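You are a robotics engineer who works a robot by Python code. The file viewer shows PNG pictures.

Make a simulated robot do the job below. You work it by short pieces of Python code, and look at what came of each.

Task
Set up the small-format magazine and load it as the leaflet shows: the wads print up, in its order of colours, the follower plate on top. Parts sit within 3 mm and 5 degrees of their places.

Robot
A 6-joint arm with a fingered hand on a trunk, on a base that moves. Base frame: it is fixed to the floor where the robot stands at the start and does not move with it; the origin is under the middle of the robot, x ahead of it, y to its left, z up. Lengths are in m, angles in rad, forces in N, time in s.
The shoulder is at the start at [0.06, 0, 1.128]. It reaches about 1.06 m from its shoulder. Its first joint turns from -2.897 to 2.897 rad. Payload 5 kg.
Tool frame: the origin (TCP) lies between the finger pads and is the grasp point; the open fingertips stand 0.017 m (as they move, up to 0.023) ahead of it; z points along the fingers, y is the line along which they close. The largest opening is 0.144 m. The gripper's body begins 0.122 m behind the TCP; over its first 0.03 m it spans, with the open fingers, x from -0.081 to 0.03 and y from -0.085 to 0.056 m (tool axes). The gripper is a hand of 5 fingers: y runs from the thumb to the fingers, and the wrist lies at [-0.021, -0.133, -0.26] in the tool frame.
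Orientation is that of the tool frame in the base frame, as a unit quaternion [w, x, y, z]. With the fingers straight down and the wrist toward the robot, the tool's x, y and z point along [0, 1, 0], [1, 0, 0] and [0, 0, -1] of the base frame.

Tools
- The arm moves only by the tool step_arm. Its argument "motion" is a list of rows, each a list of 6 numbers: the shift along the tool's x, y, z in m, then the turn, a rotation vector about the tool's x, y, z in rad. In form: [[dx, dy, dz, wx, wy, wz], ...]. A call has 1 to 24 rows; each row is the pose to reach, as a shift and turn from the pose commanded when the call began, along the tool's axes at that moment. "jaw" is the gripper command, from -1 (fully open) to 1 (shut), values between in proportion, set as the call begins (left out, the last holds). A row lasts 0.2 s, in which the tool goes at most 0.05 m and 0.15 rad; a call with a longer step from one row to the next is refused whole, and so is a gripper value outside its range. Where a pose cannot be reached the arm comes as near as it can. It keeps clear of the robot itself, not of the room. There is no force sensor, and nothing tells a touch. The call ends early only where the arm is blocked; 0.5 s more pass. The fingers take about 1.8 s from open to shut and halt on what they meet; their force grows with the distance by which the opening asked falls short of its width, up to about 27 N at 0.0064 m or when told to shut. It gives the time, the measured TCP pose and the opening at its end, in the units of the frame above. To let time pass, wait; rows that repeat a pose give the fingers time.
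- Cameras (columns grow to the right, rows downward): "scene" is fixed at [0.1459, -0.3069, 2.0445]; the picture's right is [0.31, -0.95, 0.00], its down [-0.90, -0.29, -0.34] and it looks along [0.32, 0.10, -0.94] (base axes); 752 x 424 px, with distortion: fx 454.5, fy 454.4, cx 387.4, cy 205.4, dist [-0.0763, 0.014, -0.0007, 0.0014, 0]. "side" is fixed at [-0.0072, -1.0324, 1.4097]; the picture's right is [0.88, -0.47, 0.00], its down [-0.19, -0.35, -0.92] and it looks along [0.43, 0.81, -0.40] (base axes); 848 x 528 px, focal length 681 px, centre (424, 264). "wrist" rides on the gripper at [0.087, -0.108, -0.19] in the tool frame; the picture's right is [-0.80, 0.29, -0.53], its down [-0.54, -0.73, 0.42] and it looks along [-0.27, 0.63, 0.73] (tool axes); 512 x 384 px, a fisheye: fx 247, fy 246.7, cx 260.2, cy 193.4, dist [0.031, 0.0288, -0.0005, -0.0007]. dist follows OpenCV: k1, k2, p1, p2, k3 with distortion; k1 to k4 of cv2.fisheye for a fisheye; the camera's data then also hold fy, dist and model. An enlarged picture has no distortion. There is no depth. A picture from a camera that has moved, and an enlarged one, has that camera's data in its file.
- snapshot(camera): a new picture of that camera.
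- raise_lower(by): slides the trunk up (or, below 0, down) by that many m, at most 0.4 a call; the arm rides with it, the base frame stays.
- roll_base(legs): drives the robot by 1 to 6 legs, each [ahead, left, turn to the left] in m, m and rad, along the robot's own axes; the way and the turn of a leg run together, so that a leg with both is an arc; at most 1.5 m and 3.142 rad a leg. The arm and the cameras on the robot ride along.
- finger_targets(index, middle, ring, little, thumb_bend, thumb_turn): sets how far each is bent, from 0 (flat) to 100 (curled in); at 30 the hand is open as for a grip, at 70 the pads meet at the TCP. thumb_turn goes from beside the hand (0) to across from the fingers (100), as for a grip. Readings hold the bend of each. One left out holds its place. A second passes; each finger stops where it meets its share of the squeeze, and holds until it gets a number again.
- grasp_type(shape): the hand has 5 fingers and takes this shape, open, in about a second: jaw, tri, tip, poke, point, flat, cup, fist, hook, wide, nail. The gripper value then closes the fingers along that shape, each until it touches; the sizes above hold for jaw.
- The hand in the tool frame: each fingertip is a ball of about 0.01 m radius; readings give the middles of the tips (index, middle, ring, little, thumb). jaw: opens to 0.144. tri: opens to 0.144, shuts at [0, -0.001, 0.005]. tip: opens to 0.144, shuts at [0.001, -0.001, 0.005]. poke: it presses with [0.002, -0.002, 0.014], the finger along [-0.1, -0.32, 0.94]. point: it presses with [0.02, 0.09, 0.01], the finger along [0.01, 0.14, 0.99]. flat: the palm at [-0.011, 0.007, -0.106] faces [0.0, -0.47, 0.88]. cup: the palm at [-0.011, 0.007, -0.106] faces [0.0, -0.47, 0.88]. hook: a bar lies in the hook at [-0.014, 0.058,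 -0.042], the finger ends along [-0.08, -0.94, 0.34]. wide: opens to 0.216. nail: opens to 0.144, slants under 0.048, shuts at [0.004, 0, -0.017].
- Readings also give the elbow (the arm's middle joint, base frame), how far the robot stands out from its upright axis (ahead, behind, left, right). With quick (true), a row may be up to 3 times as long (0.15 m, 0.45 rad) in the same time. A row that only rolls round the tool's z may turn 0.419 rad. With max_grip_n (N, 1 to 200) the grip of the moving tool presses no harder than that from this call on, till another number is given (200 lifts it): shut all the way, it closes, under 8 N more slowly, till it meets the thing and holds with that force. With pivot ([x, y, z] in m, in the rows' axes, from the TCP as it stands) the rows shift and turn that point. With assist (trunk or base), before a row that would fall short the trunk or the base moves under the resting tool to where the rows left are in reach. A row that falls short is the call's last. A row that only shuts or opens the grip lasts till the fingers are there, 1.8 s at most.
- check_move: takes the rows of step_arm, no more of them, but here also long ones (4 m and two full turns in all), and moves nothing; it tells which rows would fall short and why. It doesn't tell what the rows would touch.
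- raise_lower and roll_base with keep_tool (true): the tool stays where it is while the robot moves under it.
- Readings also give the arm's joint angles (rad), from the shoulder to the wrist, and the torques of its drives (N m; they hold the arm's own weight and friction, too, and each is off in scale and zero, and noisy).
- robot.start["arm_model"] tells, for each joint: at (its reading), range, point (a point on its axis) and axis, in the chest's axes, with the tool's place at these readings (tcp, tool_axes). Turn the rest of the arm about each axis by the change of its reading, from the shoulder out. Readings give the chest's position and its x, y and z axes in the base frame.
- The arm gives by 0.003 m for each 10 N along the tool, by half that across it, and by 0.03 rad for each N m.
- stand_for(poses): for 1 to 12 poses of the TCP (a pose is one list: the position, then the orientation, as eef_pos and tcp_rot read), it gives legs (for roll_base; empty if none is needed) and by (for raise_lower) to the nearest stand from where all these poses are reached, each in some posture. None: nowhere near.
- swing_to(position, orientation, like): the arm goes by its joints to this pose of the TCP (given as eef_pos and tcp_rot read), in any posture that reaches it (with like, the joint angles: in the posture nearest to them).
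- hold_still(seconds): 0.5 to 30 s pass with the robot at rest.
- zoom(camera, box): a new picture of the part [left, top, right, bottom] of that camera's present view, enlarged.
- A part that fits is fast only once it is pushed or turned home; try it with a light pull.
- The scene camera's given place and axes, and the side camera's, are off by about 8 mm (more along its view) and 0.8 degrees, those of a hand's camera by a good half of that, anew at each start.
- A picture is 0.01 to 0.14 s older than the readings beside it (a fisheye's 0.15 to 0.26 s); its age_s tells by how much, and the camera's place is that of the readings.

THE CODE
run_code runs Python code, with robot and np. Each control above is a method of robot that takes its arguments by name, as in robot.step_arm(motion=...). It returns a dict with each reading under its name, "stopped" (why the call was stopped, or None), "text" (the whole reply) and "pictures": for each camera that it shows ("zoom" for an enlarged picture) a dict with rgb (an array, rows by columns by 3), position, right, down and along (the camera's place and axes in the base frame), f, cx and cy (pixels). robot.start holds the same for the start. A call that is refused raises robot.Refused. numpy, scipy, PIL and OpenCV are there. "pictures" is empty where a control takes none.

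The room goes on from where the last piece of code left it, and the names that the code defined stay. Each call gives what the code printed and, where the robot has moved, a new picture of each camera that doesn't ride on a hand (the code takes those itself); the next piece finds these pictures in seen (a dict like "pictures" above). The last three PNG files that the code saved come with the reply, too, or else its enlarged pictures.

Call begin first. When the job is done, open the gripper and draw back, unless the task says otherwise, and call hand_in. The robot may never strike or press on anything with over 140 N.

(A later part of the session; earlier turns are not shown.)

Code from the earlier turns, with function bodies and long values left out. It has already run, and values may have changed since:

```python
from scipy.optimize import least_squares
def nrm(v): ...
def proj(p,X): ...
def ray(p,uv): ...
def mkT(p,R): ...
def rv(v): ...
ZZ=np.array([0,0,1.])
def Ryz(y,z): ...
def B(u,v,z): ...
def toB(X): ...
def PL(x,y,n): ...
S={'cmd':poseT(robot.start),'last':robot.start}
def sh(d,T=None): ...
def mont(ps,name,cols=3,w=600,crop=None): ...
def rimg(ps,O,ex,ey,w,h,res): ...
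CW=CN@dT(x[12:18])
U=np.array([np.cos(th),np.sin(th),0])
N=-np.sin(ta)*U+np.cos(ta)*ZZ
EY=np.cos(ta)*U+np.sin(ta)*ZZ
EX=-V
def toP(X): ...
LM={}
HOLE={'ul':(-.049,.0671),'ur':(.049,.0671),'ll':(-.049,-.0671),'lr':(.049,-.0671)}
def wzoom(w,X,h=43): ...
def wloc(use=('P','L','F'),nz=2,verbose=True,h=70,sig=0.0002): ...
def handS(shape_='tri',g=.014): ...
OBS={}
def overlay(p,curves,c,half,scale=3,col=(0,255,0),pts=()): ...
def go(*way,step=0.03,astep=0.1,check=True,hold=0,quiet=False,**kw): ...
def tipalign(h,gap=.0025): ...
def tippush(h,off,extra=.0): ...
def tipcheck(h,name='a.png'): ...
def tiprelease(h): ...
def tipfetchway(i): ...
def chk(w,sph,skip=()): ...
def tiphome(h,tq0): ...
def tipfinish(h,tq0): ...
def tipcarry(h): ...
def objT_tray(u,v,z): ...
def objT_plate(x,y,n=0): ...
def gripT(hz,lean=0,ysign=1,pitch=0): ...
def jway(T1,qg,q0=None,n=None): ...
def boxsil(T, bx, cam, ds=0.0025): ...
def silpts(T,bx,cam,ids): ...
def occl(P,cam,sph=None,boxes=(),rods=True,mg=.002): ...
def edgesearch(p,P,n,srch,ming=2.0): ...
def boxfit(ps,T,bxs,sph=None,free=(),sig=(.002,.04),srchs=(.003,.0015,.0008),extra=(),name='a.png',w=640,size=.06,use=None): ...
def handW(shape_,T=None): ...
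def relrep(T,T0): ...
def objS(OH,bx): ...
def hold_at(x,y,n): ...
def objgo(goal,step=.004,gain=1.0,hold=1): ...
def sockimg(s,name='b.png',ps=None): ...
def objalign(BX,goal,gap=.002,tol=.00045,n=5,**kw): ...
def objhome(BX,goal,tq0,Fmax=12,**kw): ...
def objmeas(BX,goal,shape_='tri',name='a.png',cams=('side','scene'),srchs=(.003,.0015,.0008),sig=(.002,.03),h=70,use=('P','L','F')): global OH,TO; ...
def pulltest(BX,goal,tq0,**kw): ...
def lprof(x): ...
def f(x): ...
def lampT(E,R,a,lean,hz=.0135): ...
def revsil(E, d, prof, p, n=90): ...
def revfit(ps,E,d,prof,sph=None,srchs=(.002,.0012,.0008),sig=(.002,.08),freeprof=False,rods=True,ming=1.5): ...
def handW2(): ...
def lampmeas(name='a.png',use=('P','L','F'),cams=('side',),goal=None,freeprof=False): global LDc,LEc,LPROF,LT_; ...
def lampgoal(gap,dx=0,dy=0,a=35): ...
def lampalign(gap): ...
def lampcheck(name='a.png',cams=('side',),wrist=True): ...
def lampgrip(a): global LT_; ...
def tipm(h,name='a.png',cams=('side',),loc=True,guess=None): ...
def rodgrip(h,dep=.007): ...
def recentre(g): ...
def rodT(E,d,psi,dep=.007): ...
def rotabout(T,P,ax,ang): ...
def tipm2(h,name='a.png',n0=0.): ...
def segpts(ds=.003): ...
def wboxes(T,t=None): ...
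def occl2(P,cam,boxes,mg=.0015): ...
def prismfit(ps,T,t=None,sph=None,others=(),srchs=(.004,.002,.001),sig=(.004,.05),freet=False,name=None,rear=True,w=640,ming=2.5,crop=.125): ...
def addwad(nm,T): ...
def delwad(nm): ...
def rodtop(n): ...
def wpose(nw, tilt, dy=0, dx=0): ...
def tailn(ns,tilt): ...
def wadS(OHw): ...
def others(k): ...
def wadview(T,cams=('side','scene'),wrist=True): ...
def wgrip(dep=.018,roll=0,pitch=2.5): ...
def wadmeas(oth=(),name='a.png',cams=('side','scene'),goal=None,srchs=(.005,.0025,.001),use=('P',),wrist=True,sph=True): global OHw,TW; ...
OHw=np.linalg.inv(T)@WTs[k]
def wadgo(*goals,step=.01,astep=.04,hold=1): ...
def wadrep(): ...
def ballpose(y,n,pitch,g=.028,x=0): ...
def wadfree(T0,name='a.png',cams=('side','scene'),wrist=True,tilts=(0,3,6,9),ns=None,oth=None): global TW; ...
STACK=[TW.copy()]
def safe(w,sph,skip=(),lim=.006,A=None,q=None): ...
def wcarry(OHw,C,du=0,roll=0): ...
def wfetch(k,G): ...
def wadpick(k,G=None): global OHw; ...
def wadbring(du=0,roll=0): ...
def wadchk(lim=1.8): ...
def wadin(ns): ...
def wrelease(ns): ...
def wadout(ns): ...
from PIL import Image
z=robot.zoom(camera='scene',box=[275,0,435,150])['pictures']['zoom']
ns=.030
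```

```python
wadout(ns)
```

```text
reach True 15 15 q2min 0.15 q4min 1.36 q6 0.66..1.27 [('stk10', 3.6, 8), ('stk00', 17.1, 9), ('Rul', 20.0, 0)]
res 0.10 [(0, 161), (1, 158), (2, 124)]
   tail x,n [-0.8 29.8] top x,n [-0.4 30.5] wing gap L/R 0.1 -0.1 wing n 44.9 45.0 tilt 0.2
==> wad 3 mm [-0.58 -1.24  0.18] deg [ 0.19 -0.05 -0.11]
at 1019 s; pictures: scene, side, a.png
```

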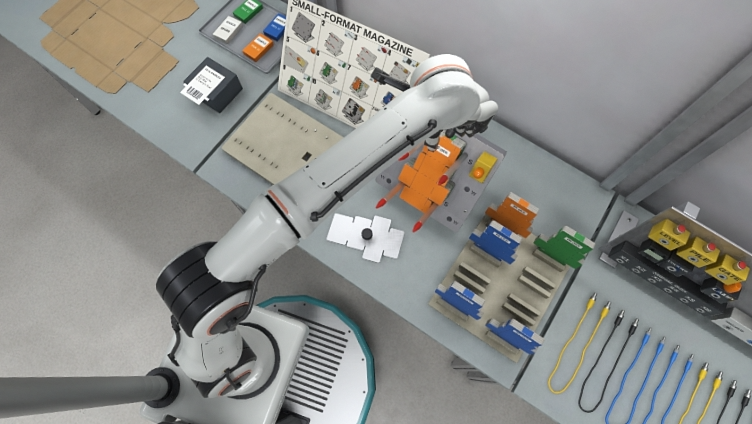

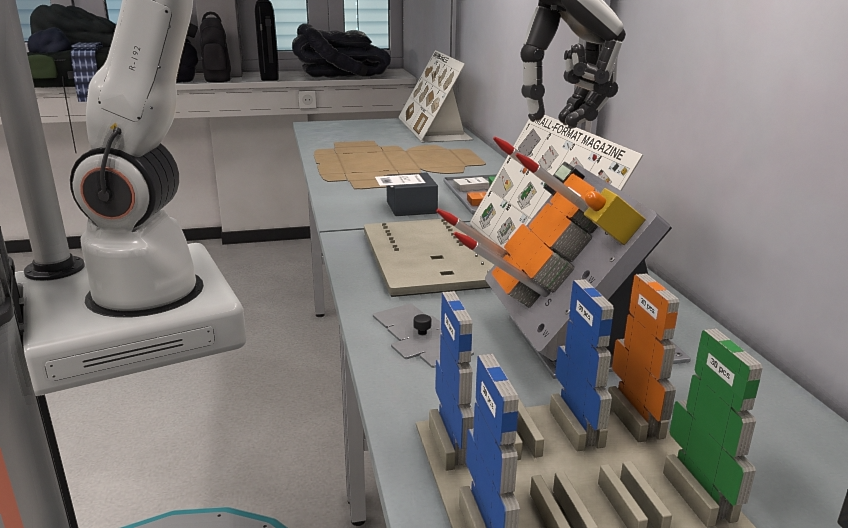

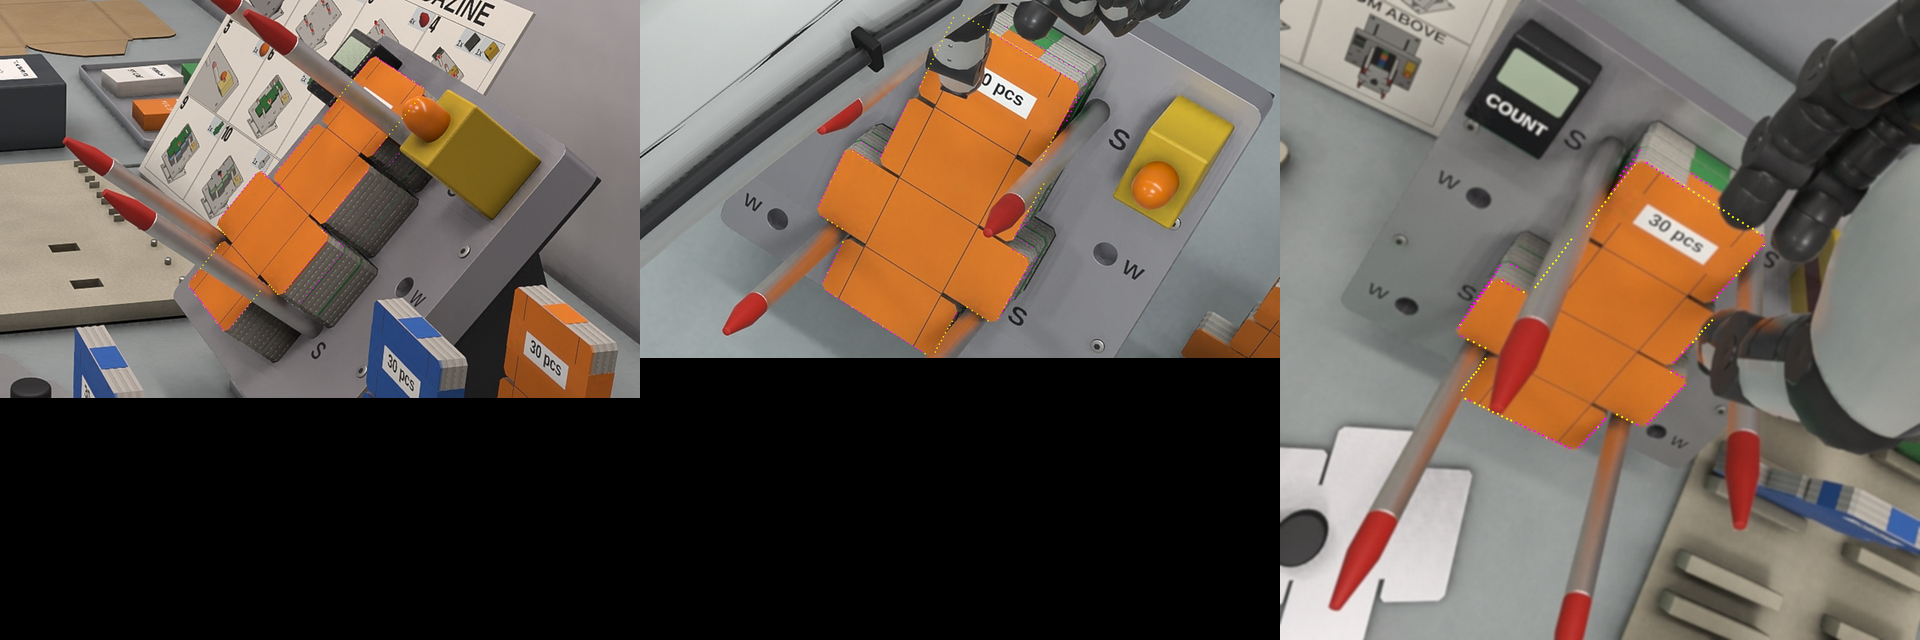

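```python
wadpick('D')
for du,roll in [(0,0),(-.015,6),(-.03,6)]:
    w=wcarry(OHw,S['cmd'],du,roll);print(du,roll,safe(w,np.r_[handS('tri',.015),wadS(OHw)],('table',))[0])
```

```text
reach True 31 31 q2min 0.15 q4min 1.24 q6 0.84..1.42 [('wadC0', 17.4, 30), ('Tur', 53.0, 6), ('wadC1', 53.1, 30)]
wloc n=3 res=0.02 true B [ 0.7148 -0.3247  1.0811] true-cmd mm [-1.2  1.  -0.1] deg [0.08 0.   0.22]
in rack mm [-0.06  0.01 -0.05] deg [ 0.11  0.07 -0.18] 0.08 [(0, 173), (1, 142)]
wad change mm [-0.05  0.06 -0.74] deg [-0.39  0.72 -0.09] res 0.08 [(0, 210), (1, 158)] | pinch at [-1.5 78.5  8.1] rot vs plan [-0.4  0.5 -0.2] 0.0112
   to goal mm [ 0.27 13.11 -0.62] deg [-0.39  0.72 -0.12]
wad change mm [-0.08  0.15 -0.04] deg [ 0.06  0.01 -0.06] res 0.07 [(0, 225), (1, 181)] | pinch at [-1.5 78.4  8.1] rot vs plan [-0.3  0.5 -0.3] 0.0112
   to goal mm [-0.35 52.64 -0.47] deg [-0.33  0.73 -0.18]
reach True 43 43 q2min -0.32 q4min 0.77 q6 0.98..1.43 [('Tlr', 14.8, 42), ('Tll', 14.8, 42), ('wadC0', 26.7, 17)]
0 0 True
reach True 42 42 q2min -0.32 q4min 0.95 q6 0.97..1.40 [('Tlr', 14.8, 41), ('Tll', 14.8, 41), ('wadC0', 24.3, 15)]
-0.015 6 True
reach True 41 41 q2min -0.32 q4min 1.03 q6 0.97..1.40 [('Tlr', 14.8, 40), ('Tll', 14.8, 40), ('wadC0', 23.2, 14)]
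-0.03 6 True
at 1034 s; pictures: scene, side, b.png
```

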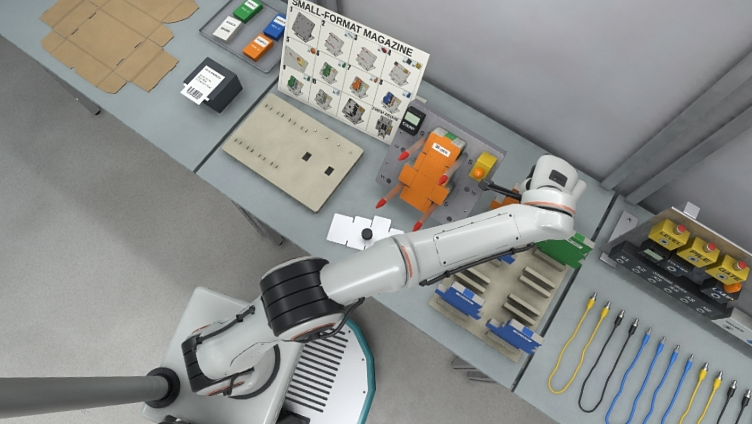

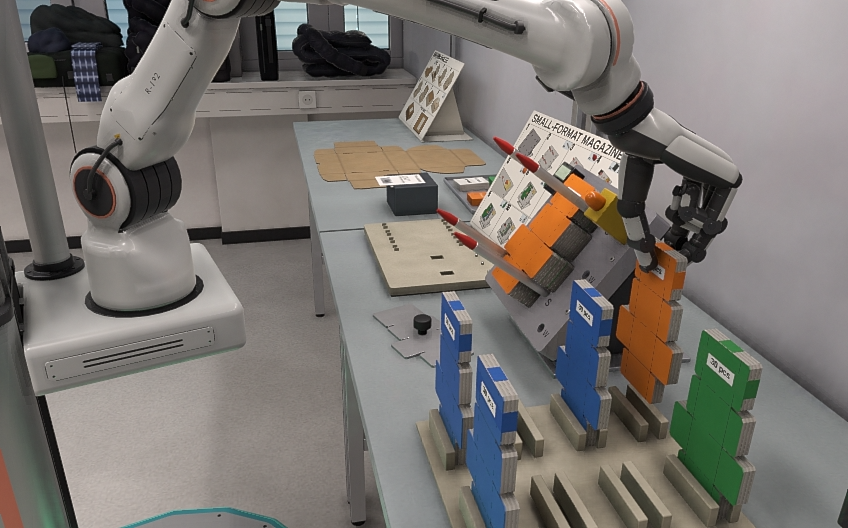

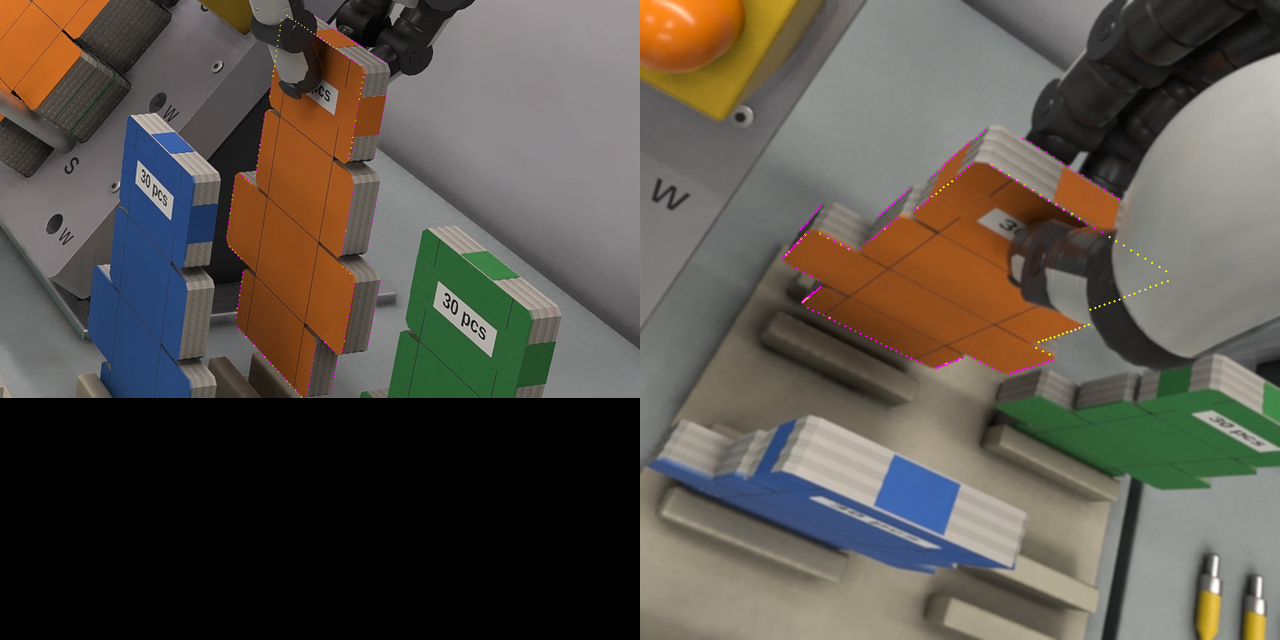

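```python
wadbring(0,0);ns=.045;wadin(ns)
```

```text
reach True 43 43 q2min -0.32 q4min 0.77 q6 0.98..1.43 [('Tlr', 14.8, 42), ('Tll', 14.8, 42), ('wadC0', 26.7, 17)]
wad change mm [ 0.04  0.04 -1.55] deg [ 0.8  -0.52  0.06] res 0.10 [(0, 235), (1, 189), (2, 189)] | pinch at [-1.4 78.4  8.5] rot vs plan [ 0.5 -0.  -0.2] 0.011
   tail x,n [ -0.6 180.3] top x,n [ -1.7 259.5] wing gap L/R 6.4 6.6 wing n 210.7 211.6 tilt 23.3
wad change mm [ 0.07  0.09 -0.2 ] deg [ 0.14 -0.01  0.02] res 0.09 [(0, 220), (1, 196), (2, 172)] | pinch at [-1.5 78.4  8.5] rot vs plan [ 0.6 -0.  -0.2] 0.011
   tail x,n [  0.3 157.3] top x,n [  0.1 231.7] wing gap L/R 4.7 4.8 wing n 187.2 187.3 tilt 21.8
wad change mm [-0.25 -0.17  0.18] deg [ 0.12  0.07 -0.05] res 0.09 [(0, 202), (1, 176), (2, 153)] | pinch at [-1.3 78.6  8.2] rot vs plan [ 0.7  0.  -0.3] 0.011
   tail x,n [ 0.8 93. ] top x,n [  0.4 169.1] wing gap L/R 4.9 5.0 wing n 123.2 123.3 tilt 22.3
wad change mm [-0.73  0.22  2.13] deg [-0.04  0.17 -0.14] res 0.11 [(0, 195), (1, 164), (2, 60)] | pinch at [-0.8 78.3  6.1] rot vs plan [ 0.7  0.2 -0.4] 0.0106
   tail x,n [-1.4 55.2] top x,n [ -0.5 122.3] wing gap L/R 1.7 1.3 wing n 84.0 83.6 tilt 19.6
wad change mm [ 0.75  0.06 -2.15] deg [ 0.03 -0.05  0.1 ] res 0.10 [(0, 197), (1, 159), (2, 117)] | pinch at [-1.4 78.3  8.2] rot vs plan [ 0.7  0.2 -0.3] 0.0106
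   tail x,n [ 1.1 44.7] top x,n [  0.4 103.4] wing gap L/R 1.3 1.7 wing n 71.6 71.8 tilt 17.0
at 1053 s; pictures: scene, side, a.png, b.png
```

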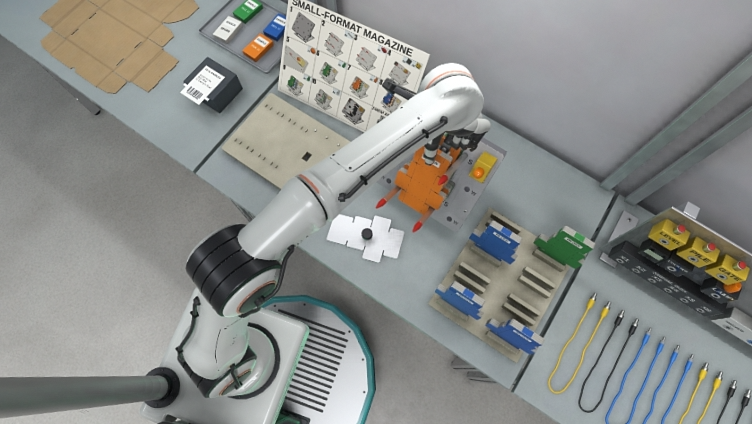

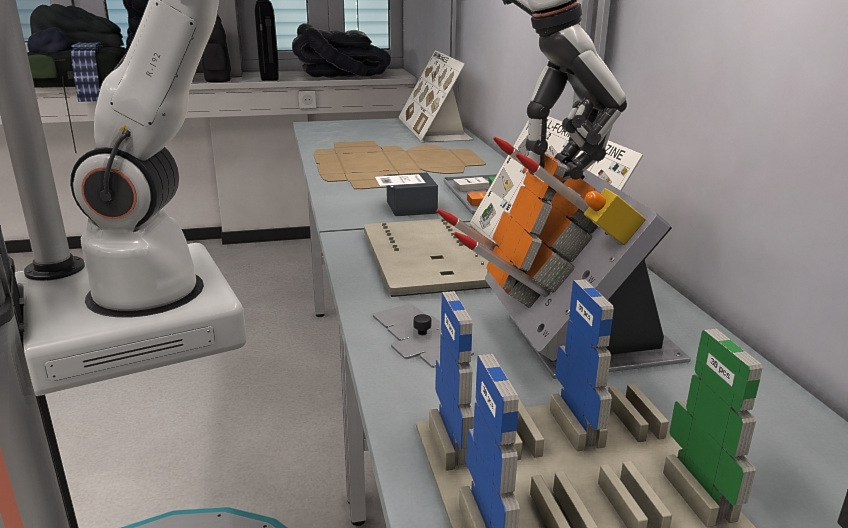

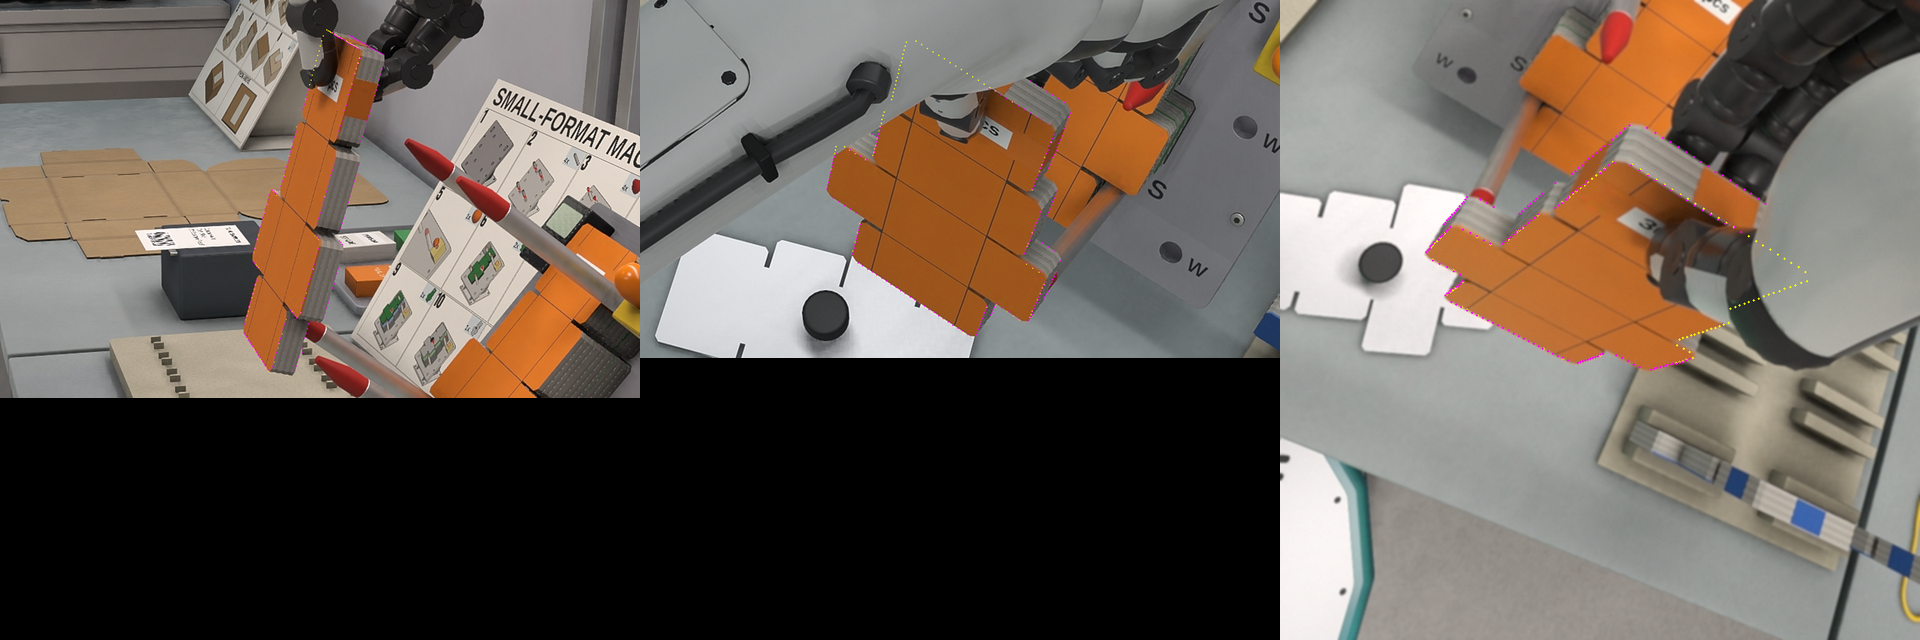

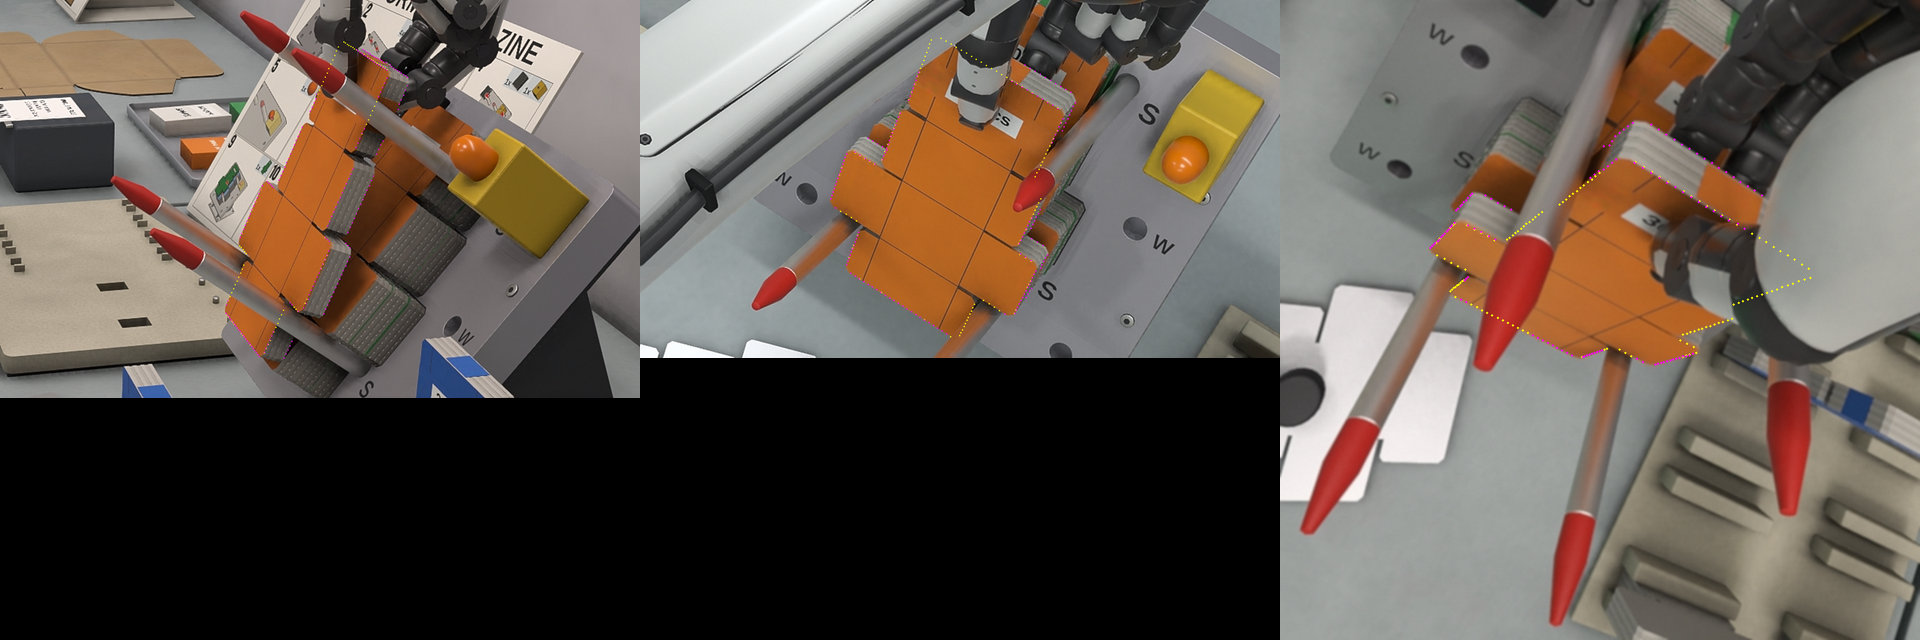

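```python
wadgo(wpose(tailn(ns,17)+.001,17,.0004,.0),step=.001,astep=.02);wadmeas(others(None),None,srchs=(.002,.001));wadrep();wadchk()
wadout(ns)
```

```text
wad change mm [-0.07  0.57 -0.18] deg [ 0.32 -0.04 -0.05] res 0.10 [(0, 197), (1, 161), (2, 112)] | pinch at [-1.4 77.8  8. ] rot vs plan [ 1.   0.1 -0.3] 0.0106
   tail x,n [ 0.3 44.9] top x,n [ -0.3 104.6] wing gap L/R 0.8 1.0 wing n 71.9 72.1 tilt 17.4
reach True 14 14 q2min 0.12 q4min 1.41 q6 0.68..1.26 [('stk20', 3.7, 7), ('stk10', 17.4, 8), ('Rul', 20.7, 0)]
res 0.11 [(0, 164), (1, 164), (2, 128)]
   tail x,n [-0.2 44.8] top x,n [ 0.3 45.5] wing gap L/R -0.1 -0.3 wing n 59.9 60.0 tilt 0.2
==> wad 4 mm [ 0.05 -1.72  0.13] deg [ 0.2  -0.06 -0.14]
at 1063 s; pictures: scene, side, a.png
```

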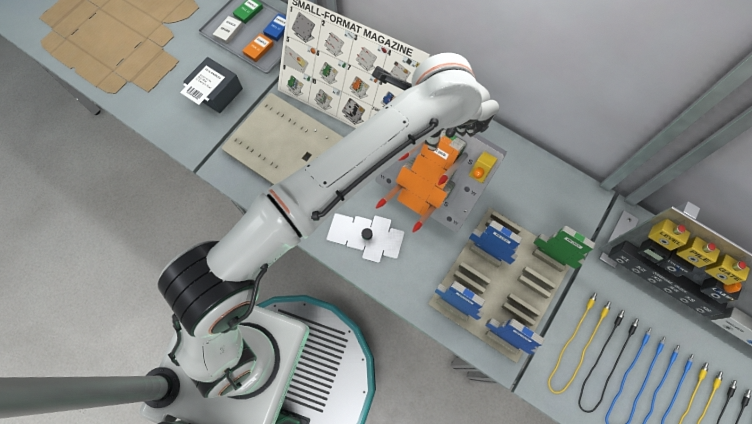

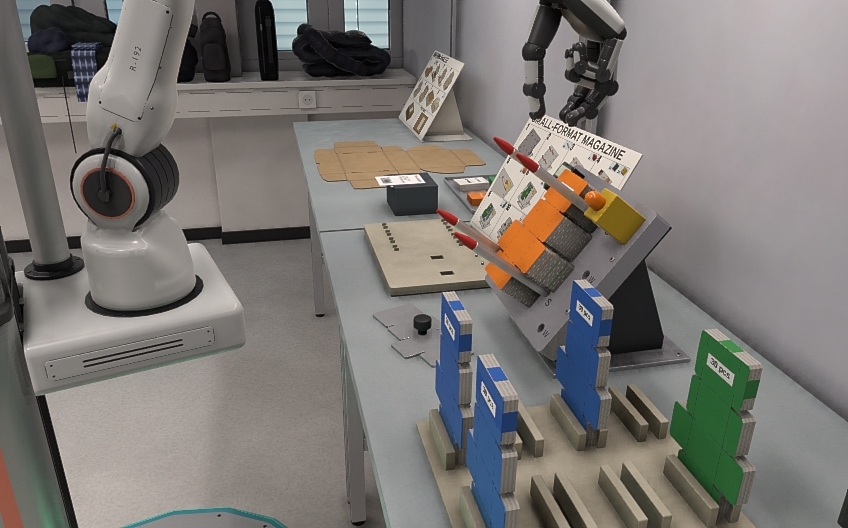

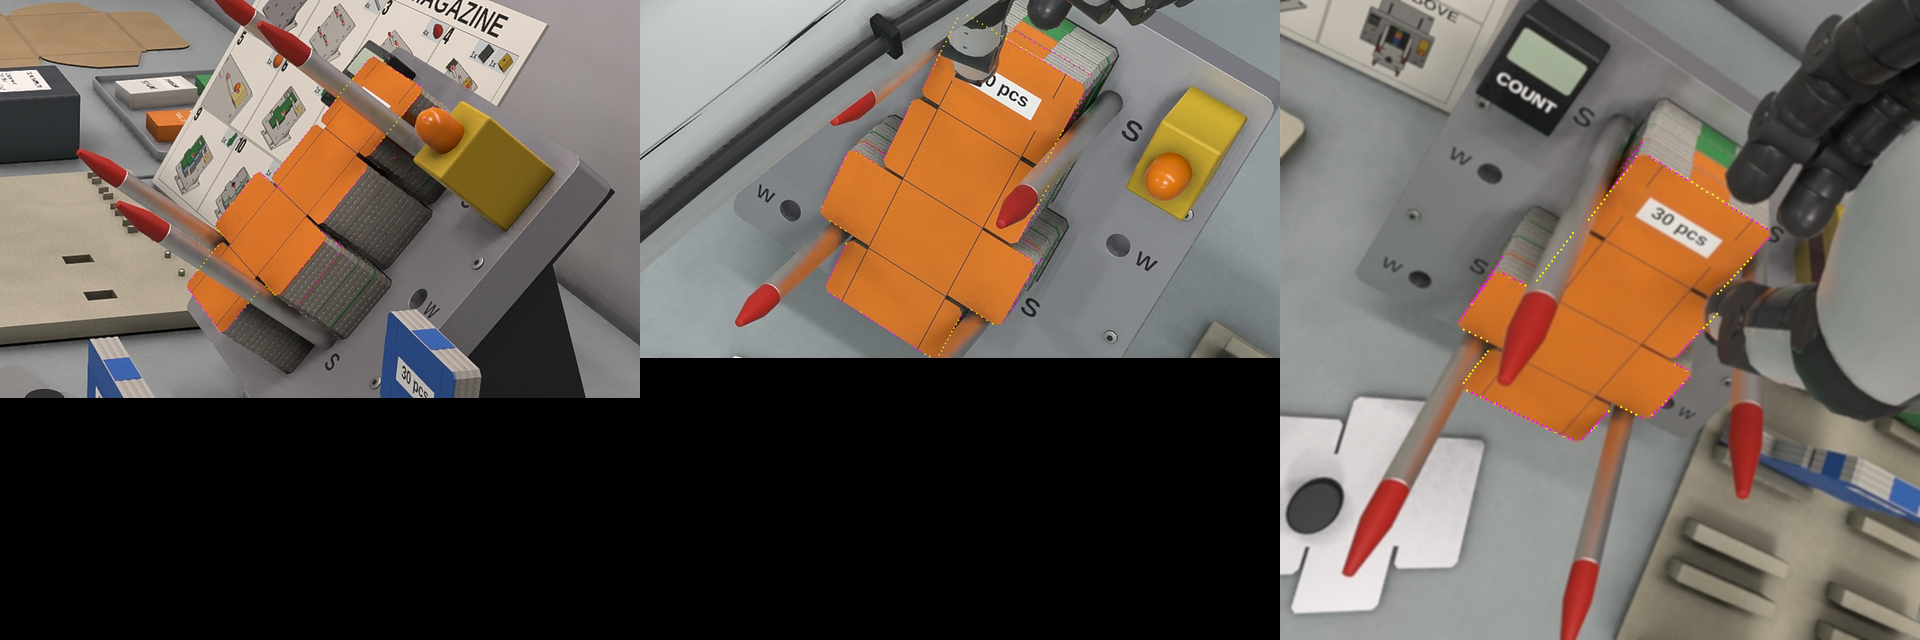

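```python
for h in ('ll','lr','ul','ur'):
    try: tipm(h,name={'ll':'a.png','lr':'b.png'}.get(h))
    except Exception as e: print(h,'ERR',e)
for i,T_ in enumerate(STACK): print(i+1,relrep(T_,objT_plate(0,0,.015*i)))
print(HOLE)
```

```text
ll tip base plate xyz [-0.64 -4.66  0.17] tilt [ 0.7 -0.9] [160, 160] 0.14
lr tip base plate xyz [ 0.52 -4.75  0.1 ] tilt [ 0.9 -0.9] [161, 161] 0.127
ul tip base plate xyz [ 0.49 -3.18  0.05] tilt [-0.   0.1] [160, 161] 0.122
ur tip base plate xyz [ 0.47 -3.12 -0.13] tilt [ 0.4 -0.9] [161, 126] 0.122
1 mm [0.78 0.04 0.57] deg [-0.09  0.02  0.13]
2 mm [-0.94 -0.73  0.12] deg [ 0.18  0.   -0.24]
3 mm [-0.58 -1.24  0.18] deg [ 0.19 -0.05 -0.11]
4 mm [ 0.05 -1.72  0.13] deg [ 0.2  -0.06 -0.14]
{'ul': (-0.049, 0.0671), 'ur': (0.049, 0.0671), 'll': (-0.049, -0.0671), 'lr': (0.049, -0.0671)}
at 1063 s; pictures: a.png, b.png
```

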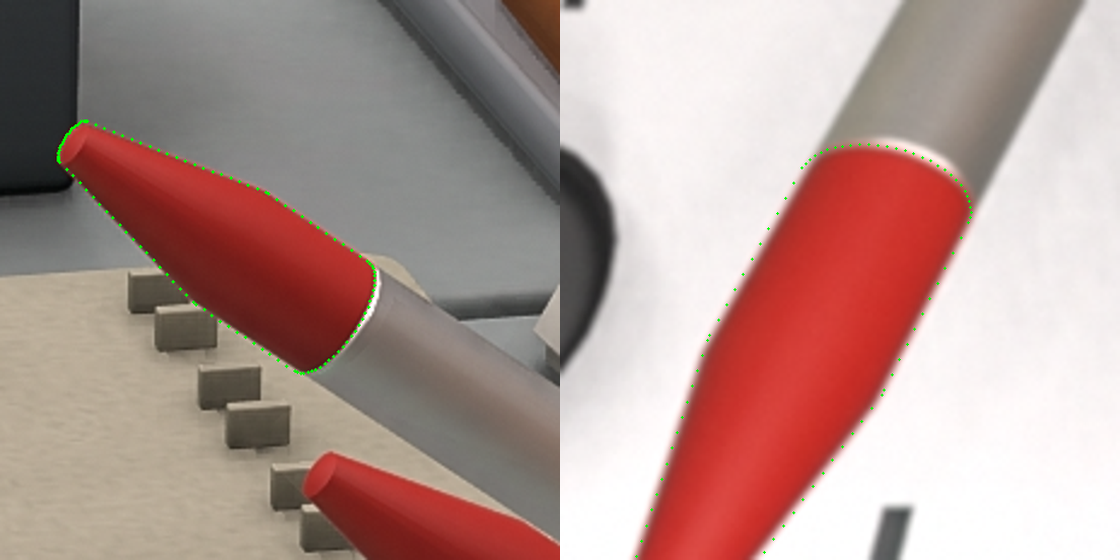

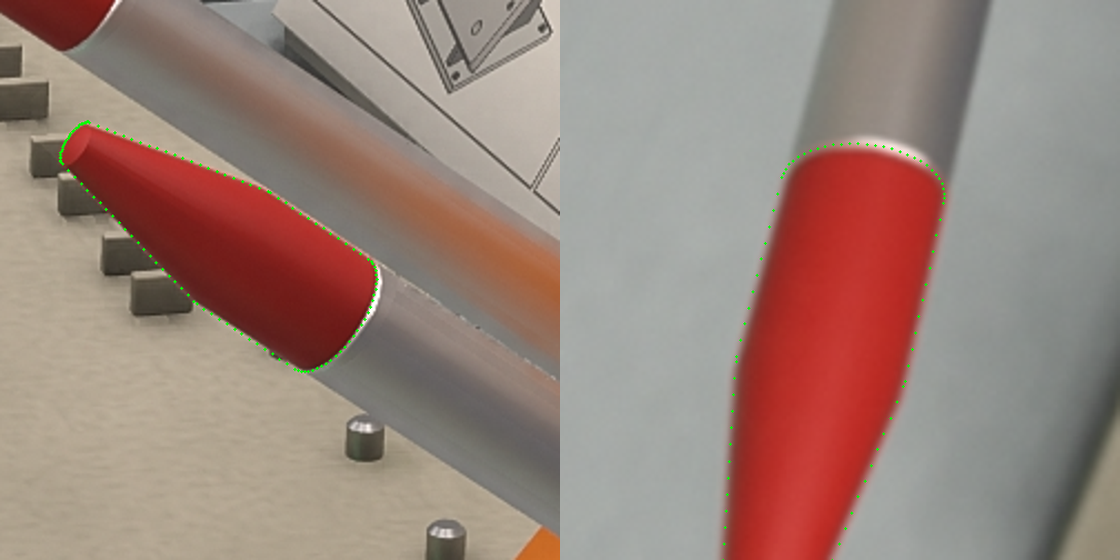

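```python
import types,os
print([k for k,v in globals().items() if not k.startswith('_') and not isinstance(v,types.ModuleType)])
print(OBS['plate']);print({k:(toP(l['X'])*1000).round(1) for k,l in LM.items() if k.startswith('P')})
print(sorted(os.listdir('.')))
```

```text
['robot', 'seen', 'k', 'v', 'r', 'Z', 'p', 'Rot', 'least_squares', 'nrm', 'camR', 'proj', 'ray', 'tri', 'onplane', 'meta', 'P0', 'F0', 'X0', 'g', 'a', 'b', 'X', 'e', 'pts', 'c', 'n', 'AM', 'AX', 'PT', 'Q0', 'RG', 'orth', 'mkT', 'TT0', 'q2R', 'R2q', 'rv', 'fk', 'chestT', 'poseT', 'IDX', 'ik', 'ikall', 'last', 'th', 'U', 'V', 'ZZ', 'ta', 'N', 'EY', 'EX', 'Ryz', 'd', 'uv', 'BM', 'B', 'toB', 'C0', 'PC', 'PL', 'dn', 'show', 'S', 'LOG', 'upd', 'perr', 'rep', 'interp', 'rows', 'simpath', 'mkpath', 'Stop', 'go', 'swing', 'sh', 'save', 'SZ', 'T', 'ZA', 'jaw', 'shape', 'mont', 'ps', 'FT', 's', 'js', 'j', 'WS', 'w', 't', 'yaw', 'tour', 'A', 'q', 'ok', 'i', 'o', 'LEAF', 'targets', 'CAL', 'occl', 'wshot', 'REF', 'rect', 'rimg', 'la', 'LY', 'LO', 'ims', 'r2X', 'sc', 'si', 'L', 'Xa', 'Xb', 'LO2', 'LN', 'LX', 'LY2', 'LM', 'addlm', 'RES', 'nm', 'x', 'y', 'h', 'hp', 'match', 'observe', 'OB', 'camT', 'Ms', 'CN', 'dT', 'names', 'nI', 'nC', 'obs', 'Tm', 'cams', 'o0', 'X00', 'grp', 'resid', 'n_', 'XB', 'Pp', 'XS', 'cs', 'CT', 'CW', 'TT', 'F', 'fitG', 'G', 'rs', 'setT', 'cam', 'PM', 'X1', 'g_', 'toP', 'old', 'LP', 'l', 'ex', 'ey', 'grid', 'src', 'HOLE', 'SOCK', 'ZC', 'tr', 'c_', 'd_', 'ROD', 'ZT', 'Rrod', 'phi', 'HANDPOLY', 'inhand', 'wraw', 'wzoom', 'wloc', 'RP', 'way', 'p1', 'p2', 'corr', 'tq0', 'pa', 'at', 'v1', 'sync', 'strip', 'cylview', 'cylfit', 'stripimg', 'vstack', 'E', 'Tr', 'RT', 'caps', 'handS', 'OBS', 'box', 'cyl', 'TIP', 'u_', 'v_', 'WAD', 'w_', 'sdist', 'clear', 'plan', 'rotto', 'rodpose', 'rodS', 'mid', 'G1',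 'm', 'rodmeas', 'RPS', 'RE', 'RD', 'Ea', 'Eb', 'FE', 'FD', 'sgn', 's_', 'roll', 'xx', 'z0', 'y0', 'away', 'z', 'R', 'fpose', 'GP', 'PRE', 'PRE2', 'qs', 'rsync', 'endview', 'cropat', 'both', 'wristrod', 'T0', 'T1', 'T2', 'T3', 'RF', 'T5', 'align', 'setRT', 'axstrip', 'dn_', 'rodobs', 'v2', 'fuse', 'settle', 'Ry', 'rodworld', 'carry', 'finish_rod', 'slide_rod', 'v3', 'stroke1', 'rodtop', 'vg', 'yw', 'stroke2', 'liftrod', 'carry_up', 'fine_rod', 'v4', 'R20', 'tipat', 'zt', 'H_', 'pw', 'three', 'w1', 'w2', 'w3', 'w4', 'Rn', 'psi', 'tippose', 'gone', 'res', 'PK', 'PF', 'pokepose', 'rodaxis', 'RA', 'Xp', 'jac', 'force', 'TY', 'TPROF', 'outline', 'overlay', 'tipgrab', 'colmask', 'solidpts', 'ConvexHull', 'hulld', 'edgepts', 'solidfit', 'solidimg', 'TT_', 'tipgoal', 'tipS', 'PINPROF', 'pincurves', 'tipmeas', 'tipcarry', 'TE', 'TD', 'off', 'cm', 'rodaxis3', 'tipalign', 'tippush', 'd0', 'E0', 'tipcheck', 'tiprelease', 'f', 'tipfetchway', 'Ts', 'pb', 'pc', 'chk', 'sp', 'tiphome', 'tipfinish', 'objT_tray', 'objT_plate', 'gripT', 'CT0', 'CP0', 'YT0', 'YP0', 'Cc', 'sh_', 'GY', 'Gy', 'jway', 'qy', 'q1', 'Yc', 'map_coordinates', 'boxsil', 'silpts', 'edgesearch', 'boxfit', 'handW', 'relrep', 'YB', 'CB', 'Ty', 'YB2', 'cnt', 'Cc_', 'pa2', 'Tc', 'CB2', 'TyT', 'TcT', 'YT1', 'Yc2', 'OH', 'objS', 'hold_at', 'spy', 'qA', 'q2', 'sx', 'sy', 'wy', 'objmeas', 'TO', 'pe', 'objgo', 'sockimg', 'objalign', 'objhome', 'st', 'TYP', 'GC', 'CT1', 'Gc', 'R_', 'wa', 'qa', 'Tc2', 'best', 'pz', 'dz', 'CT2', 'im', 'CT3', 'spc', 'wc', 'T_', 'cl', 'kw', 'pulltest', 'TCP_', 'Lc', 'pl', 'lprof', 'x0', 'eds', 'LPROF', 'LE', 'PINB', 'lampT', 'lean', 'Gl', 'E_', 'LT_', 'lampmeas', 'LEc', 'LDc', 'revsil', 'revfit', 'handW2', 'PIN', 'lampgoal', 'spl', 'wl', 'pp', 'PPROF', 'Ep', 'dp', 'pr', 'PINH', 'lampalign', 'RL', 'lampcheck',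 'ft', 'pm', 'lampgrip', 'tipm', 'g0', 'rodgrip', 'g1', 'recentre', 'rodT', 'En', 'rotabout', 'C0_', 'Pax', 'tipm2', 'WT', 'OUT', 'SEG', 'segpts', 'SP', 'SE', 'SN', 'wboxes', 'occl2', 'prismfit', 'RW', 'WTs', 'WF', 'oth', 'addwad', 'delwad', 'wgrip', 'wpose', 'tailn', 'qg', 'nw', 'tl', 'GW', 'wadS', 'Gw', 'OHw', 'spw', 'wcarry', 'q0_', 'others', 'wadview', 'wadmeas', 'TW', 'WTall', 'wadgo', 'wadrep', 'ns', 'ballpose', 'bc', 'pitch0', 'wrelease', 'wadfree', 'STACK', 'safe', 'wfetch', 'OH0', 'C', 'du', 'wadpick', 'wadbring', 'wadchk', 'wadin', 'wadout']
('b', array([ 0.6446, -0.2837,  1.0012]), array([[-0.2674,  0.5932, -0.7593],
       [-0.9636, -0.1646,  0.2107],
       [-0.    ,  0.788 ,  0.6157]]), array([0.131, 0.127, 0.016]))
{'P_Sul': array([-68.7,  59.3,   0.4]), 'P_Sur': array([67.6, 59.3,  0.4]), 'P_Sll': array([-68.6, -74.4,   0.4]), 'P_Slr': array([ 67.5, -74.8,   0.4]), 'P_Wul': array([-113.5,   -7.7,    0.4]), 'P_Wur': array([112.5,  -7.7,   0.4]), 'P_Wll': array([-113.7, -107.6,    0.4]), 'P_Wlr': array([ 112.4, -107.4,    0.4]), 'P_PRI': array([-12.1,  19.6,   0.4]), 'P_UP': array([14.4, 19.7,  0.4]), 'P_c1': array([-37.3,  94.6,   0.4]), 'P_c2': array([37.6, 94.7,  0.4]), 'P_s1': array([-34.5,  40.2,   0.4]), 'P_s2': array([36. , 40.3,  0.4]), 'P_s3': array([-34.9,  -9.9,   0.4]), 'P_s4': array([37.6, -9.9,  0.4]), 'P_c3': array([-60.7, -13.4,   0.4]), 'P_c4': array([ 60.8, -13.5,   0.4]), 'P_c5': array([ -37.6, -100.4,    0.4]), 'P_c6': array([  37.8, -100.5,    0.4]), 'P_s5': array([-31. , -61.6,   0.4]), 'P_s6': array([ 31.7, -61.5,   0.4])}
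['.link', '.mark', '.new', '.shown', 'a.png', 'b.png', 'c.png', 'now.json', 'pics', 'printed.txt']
at 1063 s; pictures: none, as the robot has not moved
```

```python
import cv2
w=S['w'];z=wzoom(w,PL(-.098,0,0),60)
def campose(X,el,dist,az=0):
    d=rv(ZZ*np.radians(az))@(-U*np.cos(np.radians(el))+ZZ*np.sin(np.radians(el)));R=Ryz(U,-ZZ);return mkT(X+d*dist-R@CW[:3,3],R)
Xh=PL(.098,0,0)
for el,dist in ((58,.33),(50,.37)):
    Tq=campose(Xh,el,dist);print(toB(Tq[:3,3]).round(3));print(safe([sh(ZZ*.025),mkT(B(.6,-.25,1.24),Tq[:3,:3]),Tq],handS('tri',.036))[0])
```

```text
[ 0.628 -0.284  1.11 ]
reach True 23 23 q2min 0.14 q4min 1.24 q6 0.93..1.42 [('yellowP', 41.9, 22), ('wadC0', 42.3, 22), ('lampP', 42.8, 20)]
True
[ 0.565 -0.284  1.114]
reach True 23 23 q2min 0.13 q4min 1.24 q6 0.94..1.42 [('wadC0', 49.7, 22), ('Tur', 52.7, 6), ('lampP', 64.6, 19)]
True
at 1063 s; pictures: 2513_zoom.png
```

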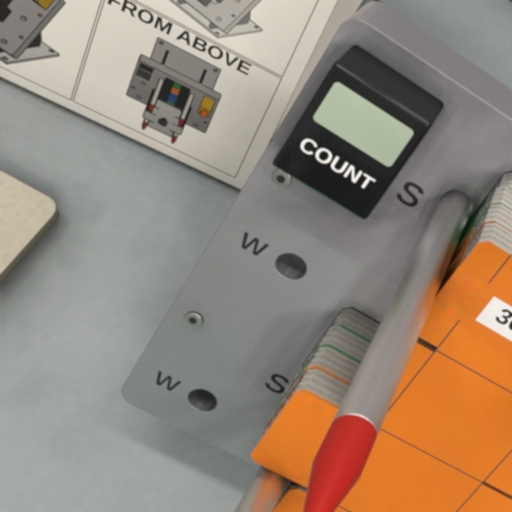

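```python
Tq=campose(Xh,58,.33);go(sh(ZZ*.025),mkT(B(.6,-.25,1.24),Tq[:3,:3]),Tq,step=.035,astep=.12,hold=1,quiet=True)
HV=[]
def holeshot(X):
    wloc(use=('P',));z=wzoom(S['w'],X,43);HV.append(z);print('view angle',np.degrees(np.arccos(nrm(z['position']-X)@N)).round(1))
    return rimg([z],X-EX*.02+EY*.02,EX,-EY,.04,.04,.00008)
im1=holeshot(Xh)
go(campose(Xh,50,.37),step=.03,hold=1,quiet=True);im2=holeshot(Xh)
mont([HV[0],HV[1],im1,im2],'a.png',2,600)
```

```text
wloc n=5 res=0.04 true B [ 0.6263 -0.2839  1.1115] true-cmd mm [-2.2  0.4  1.1] deg [-0.1   0.28 -0.33]
view angle 20.0
wloc n=5 res=0.05 true B [ 0.5642 -0.2857  1.1159] true-cmd mm [-1.3 -1.4  1.9] deg [-0.06  0.3  -0.29]
view angle 12.3
at 1069 s; pictures: scene, side, a.png
```

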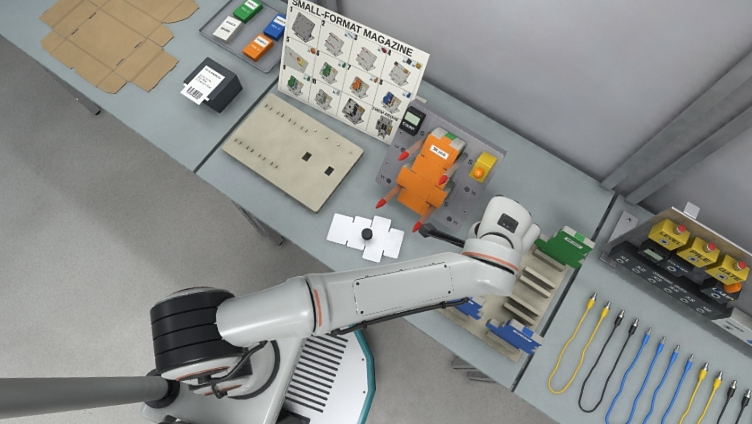

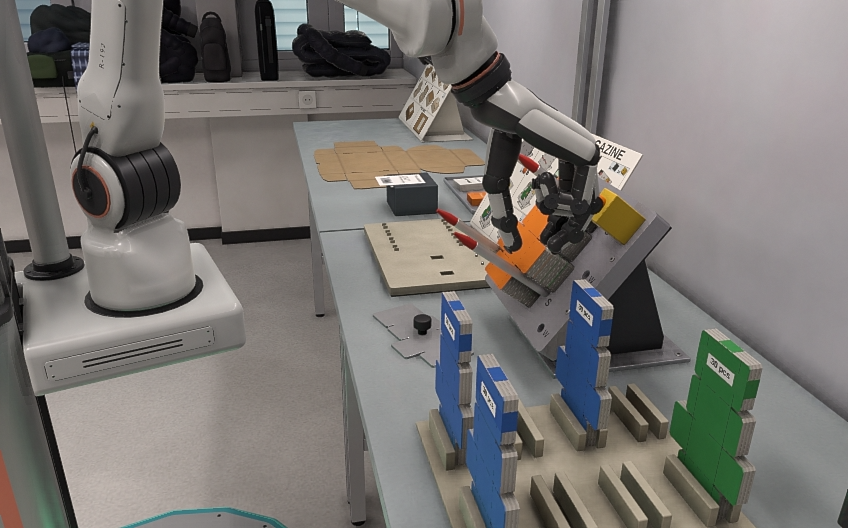

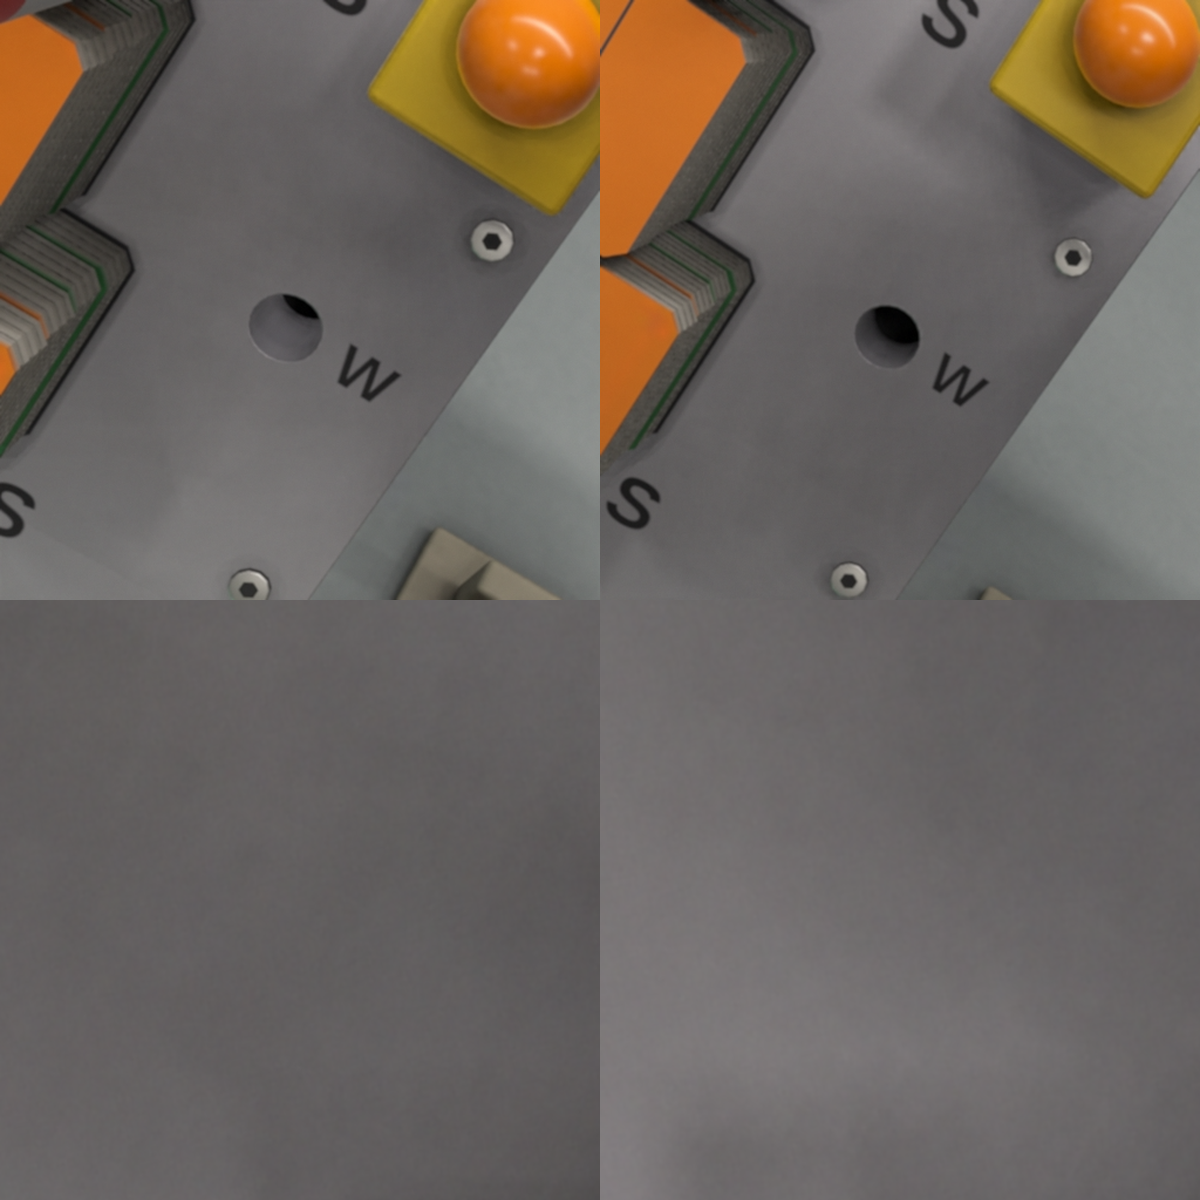

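```python
def circ(x,y,n,r,a): return np.array([PL(x+r*np.cos(t),y+r*np.sin(t),n) for t in a])
ims=[]
for z in HV:
    g=z['rgb'].astype(float).mean(2)
    m=(g<35).astype(np.uint8);c0=proj(z,PL(.094,0,0))[0]
    nl,lab,st,ce=cv2.connectedComponentsWithStats(m);k=1+np.argmin([np.linalg.norm(ce[i]-c0)+(1e3 if st[i,4]<200 else 0) for i in range(1,nl)])
    thr=(np.median(g[lab==k])+np.median(g[cv2.dilate((lab==k).astype(np.uint8),np.ones((11,11)))-cv2.dilate((lab==k).astype(np.uint8),np.ones((7,7)))>0]))/2
    up=cv2.resize(g,None,fx=4,fy=4,interpolation=cv2.INTER_CUBIC);m4=(up<thr)&(cv2.resize(cv2.dilate((lab==k).astype(np.uint8),np.ones((9,9))),None,fx=4,fy=4,interpolation=cv2.INTER_NEAREST)>0)
    cn=max(cv2.findContours(m4.astype(np.uint8),cv2.RETR_EXTERNAL,cv2.CHAIN_APPROX_NONE)[0],key=len)[:,0,:]/4+.125
    cam=np.array(z['position']);R_=np.array([ray(z,u) for u in cn]) if False else None
    def toplane(uv,n):
        d=np.array(z['along'])[None]+(uv[:,:1]-z['cx'])/z['f']*np.array(z['right'])+(uv[:,1:]-z['cy'])/z['f']*np.array(z['down'])
        t=((PL(0,0,n)-cam)@N)/(d@N);return np.array([toP(p) for p in cam+d*t[:,None]])[:,:2]
    P0_=toplane(cn,0);ym=P0_[:,1].mean();ctr=P0_.mean(0)
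    top=cn[(P0_[:,1]>ym+.0004)];bot=cn[(P0_[:,1]<ym-.0004)]
    def f(x): return np.r_[np.linalg.norm(toplane(top,0)-x[:2],axis=1)-x[2],np.linalg.norm(toplane(bot,-x[3])-x[:2],axis=1)-x[2]]*1000
    s=least_squares(f,[.094,0,.0071,.029],loss='soft_l1',f_scale=.1,x_scale=.001);print('centre,r,depth mm',(s.x*1000).round(2),np.abs(s.fun).mean().round(3))
    a=np.linspace(0,6.283,60);x=s.x
    ims.append(overlay(z,[proj(z,circ(x[0],x[1],0,x[2],a)),proj(z,circ(x[0],x[1],-x[3],x[2],a))],proj(z,PL(x[0],x[1],-.01))[0],60,6))
mont(ims,'a.png',2,720)
```

```text
centre,r,depth mm [93.81 -7.91  6.99 27.94] 0.05
centre,r,depth mm [93.65 -8.76  7.74 25.26] 0.245
at 1069 s; pictures: a.png
```

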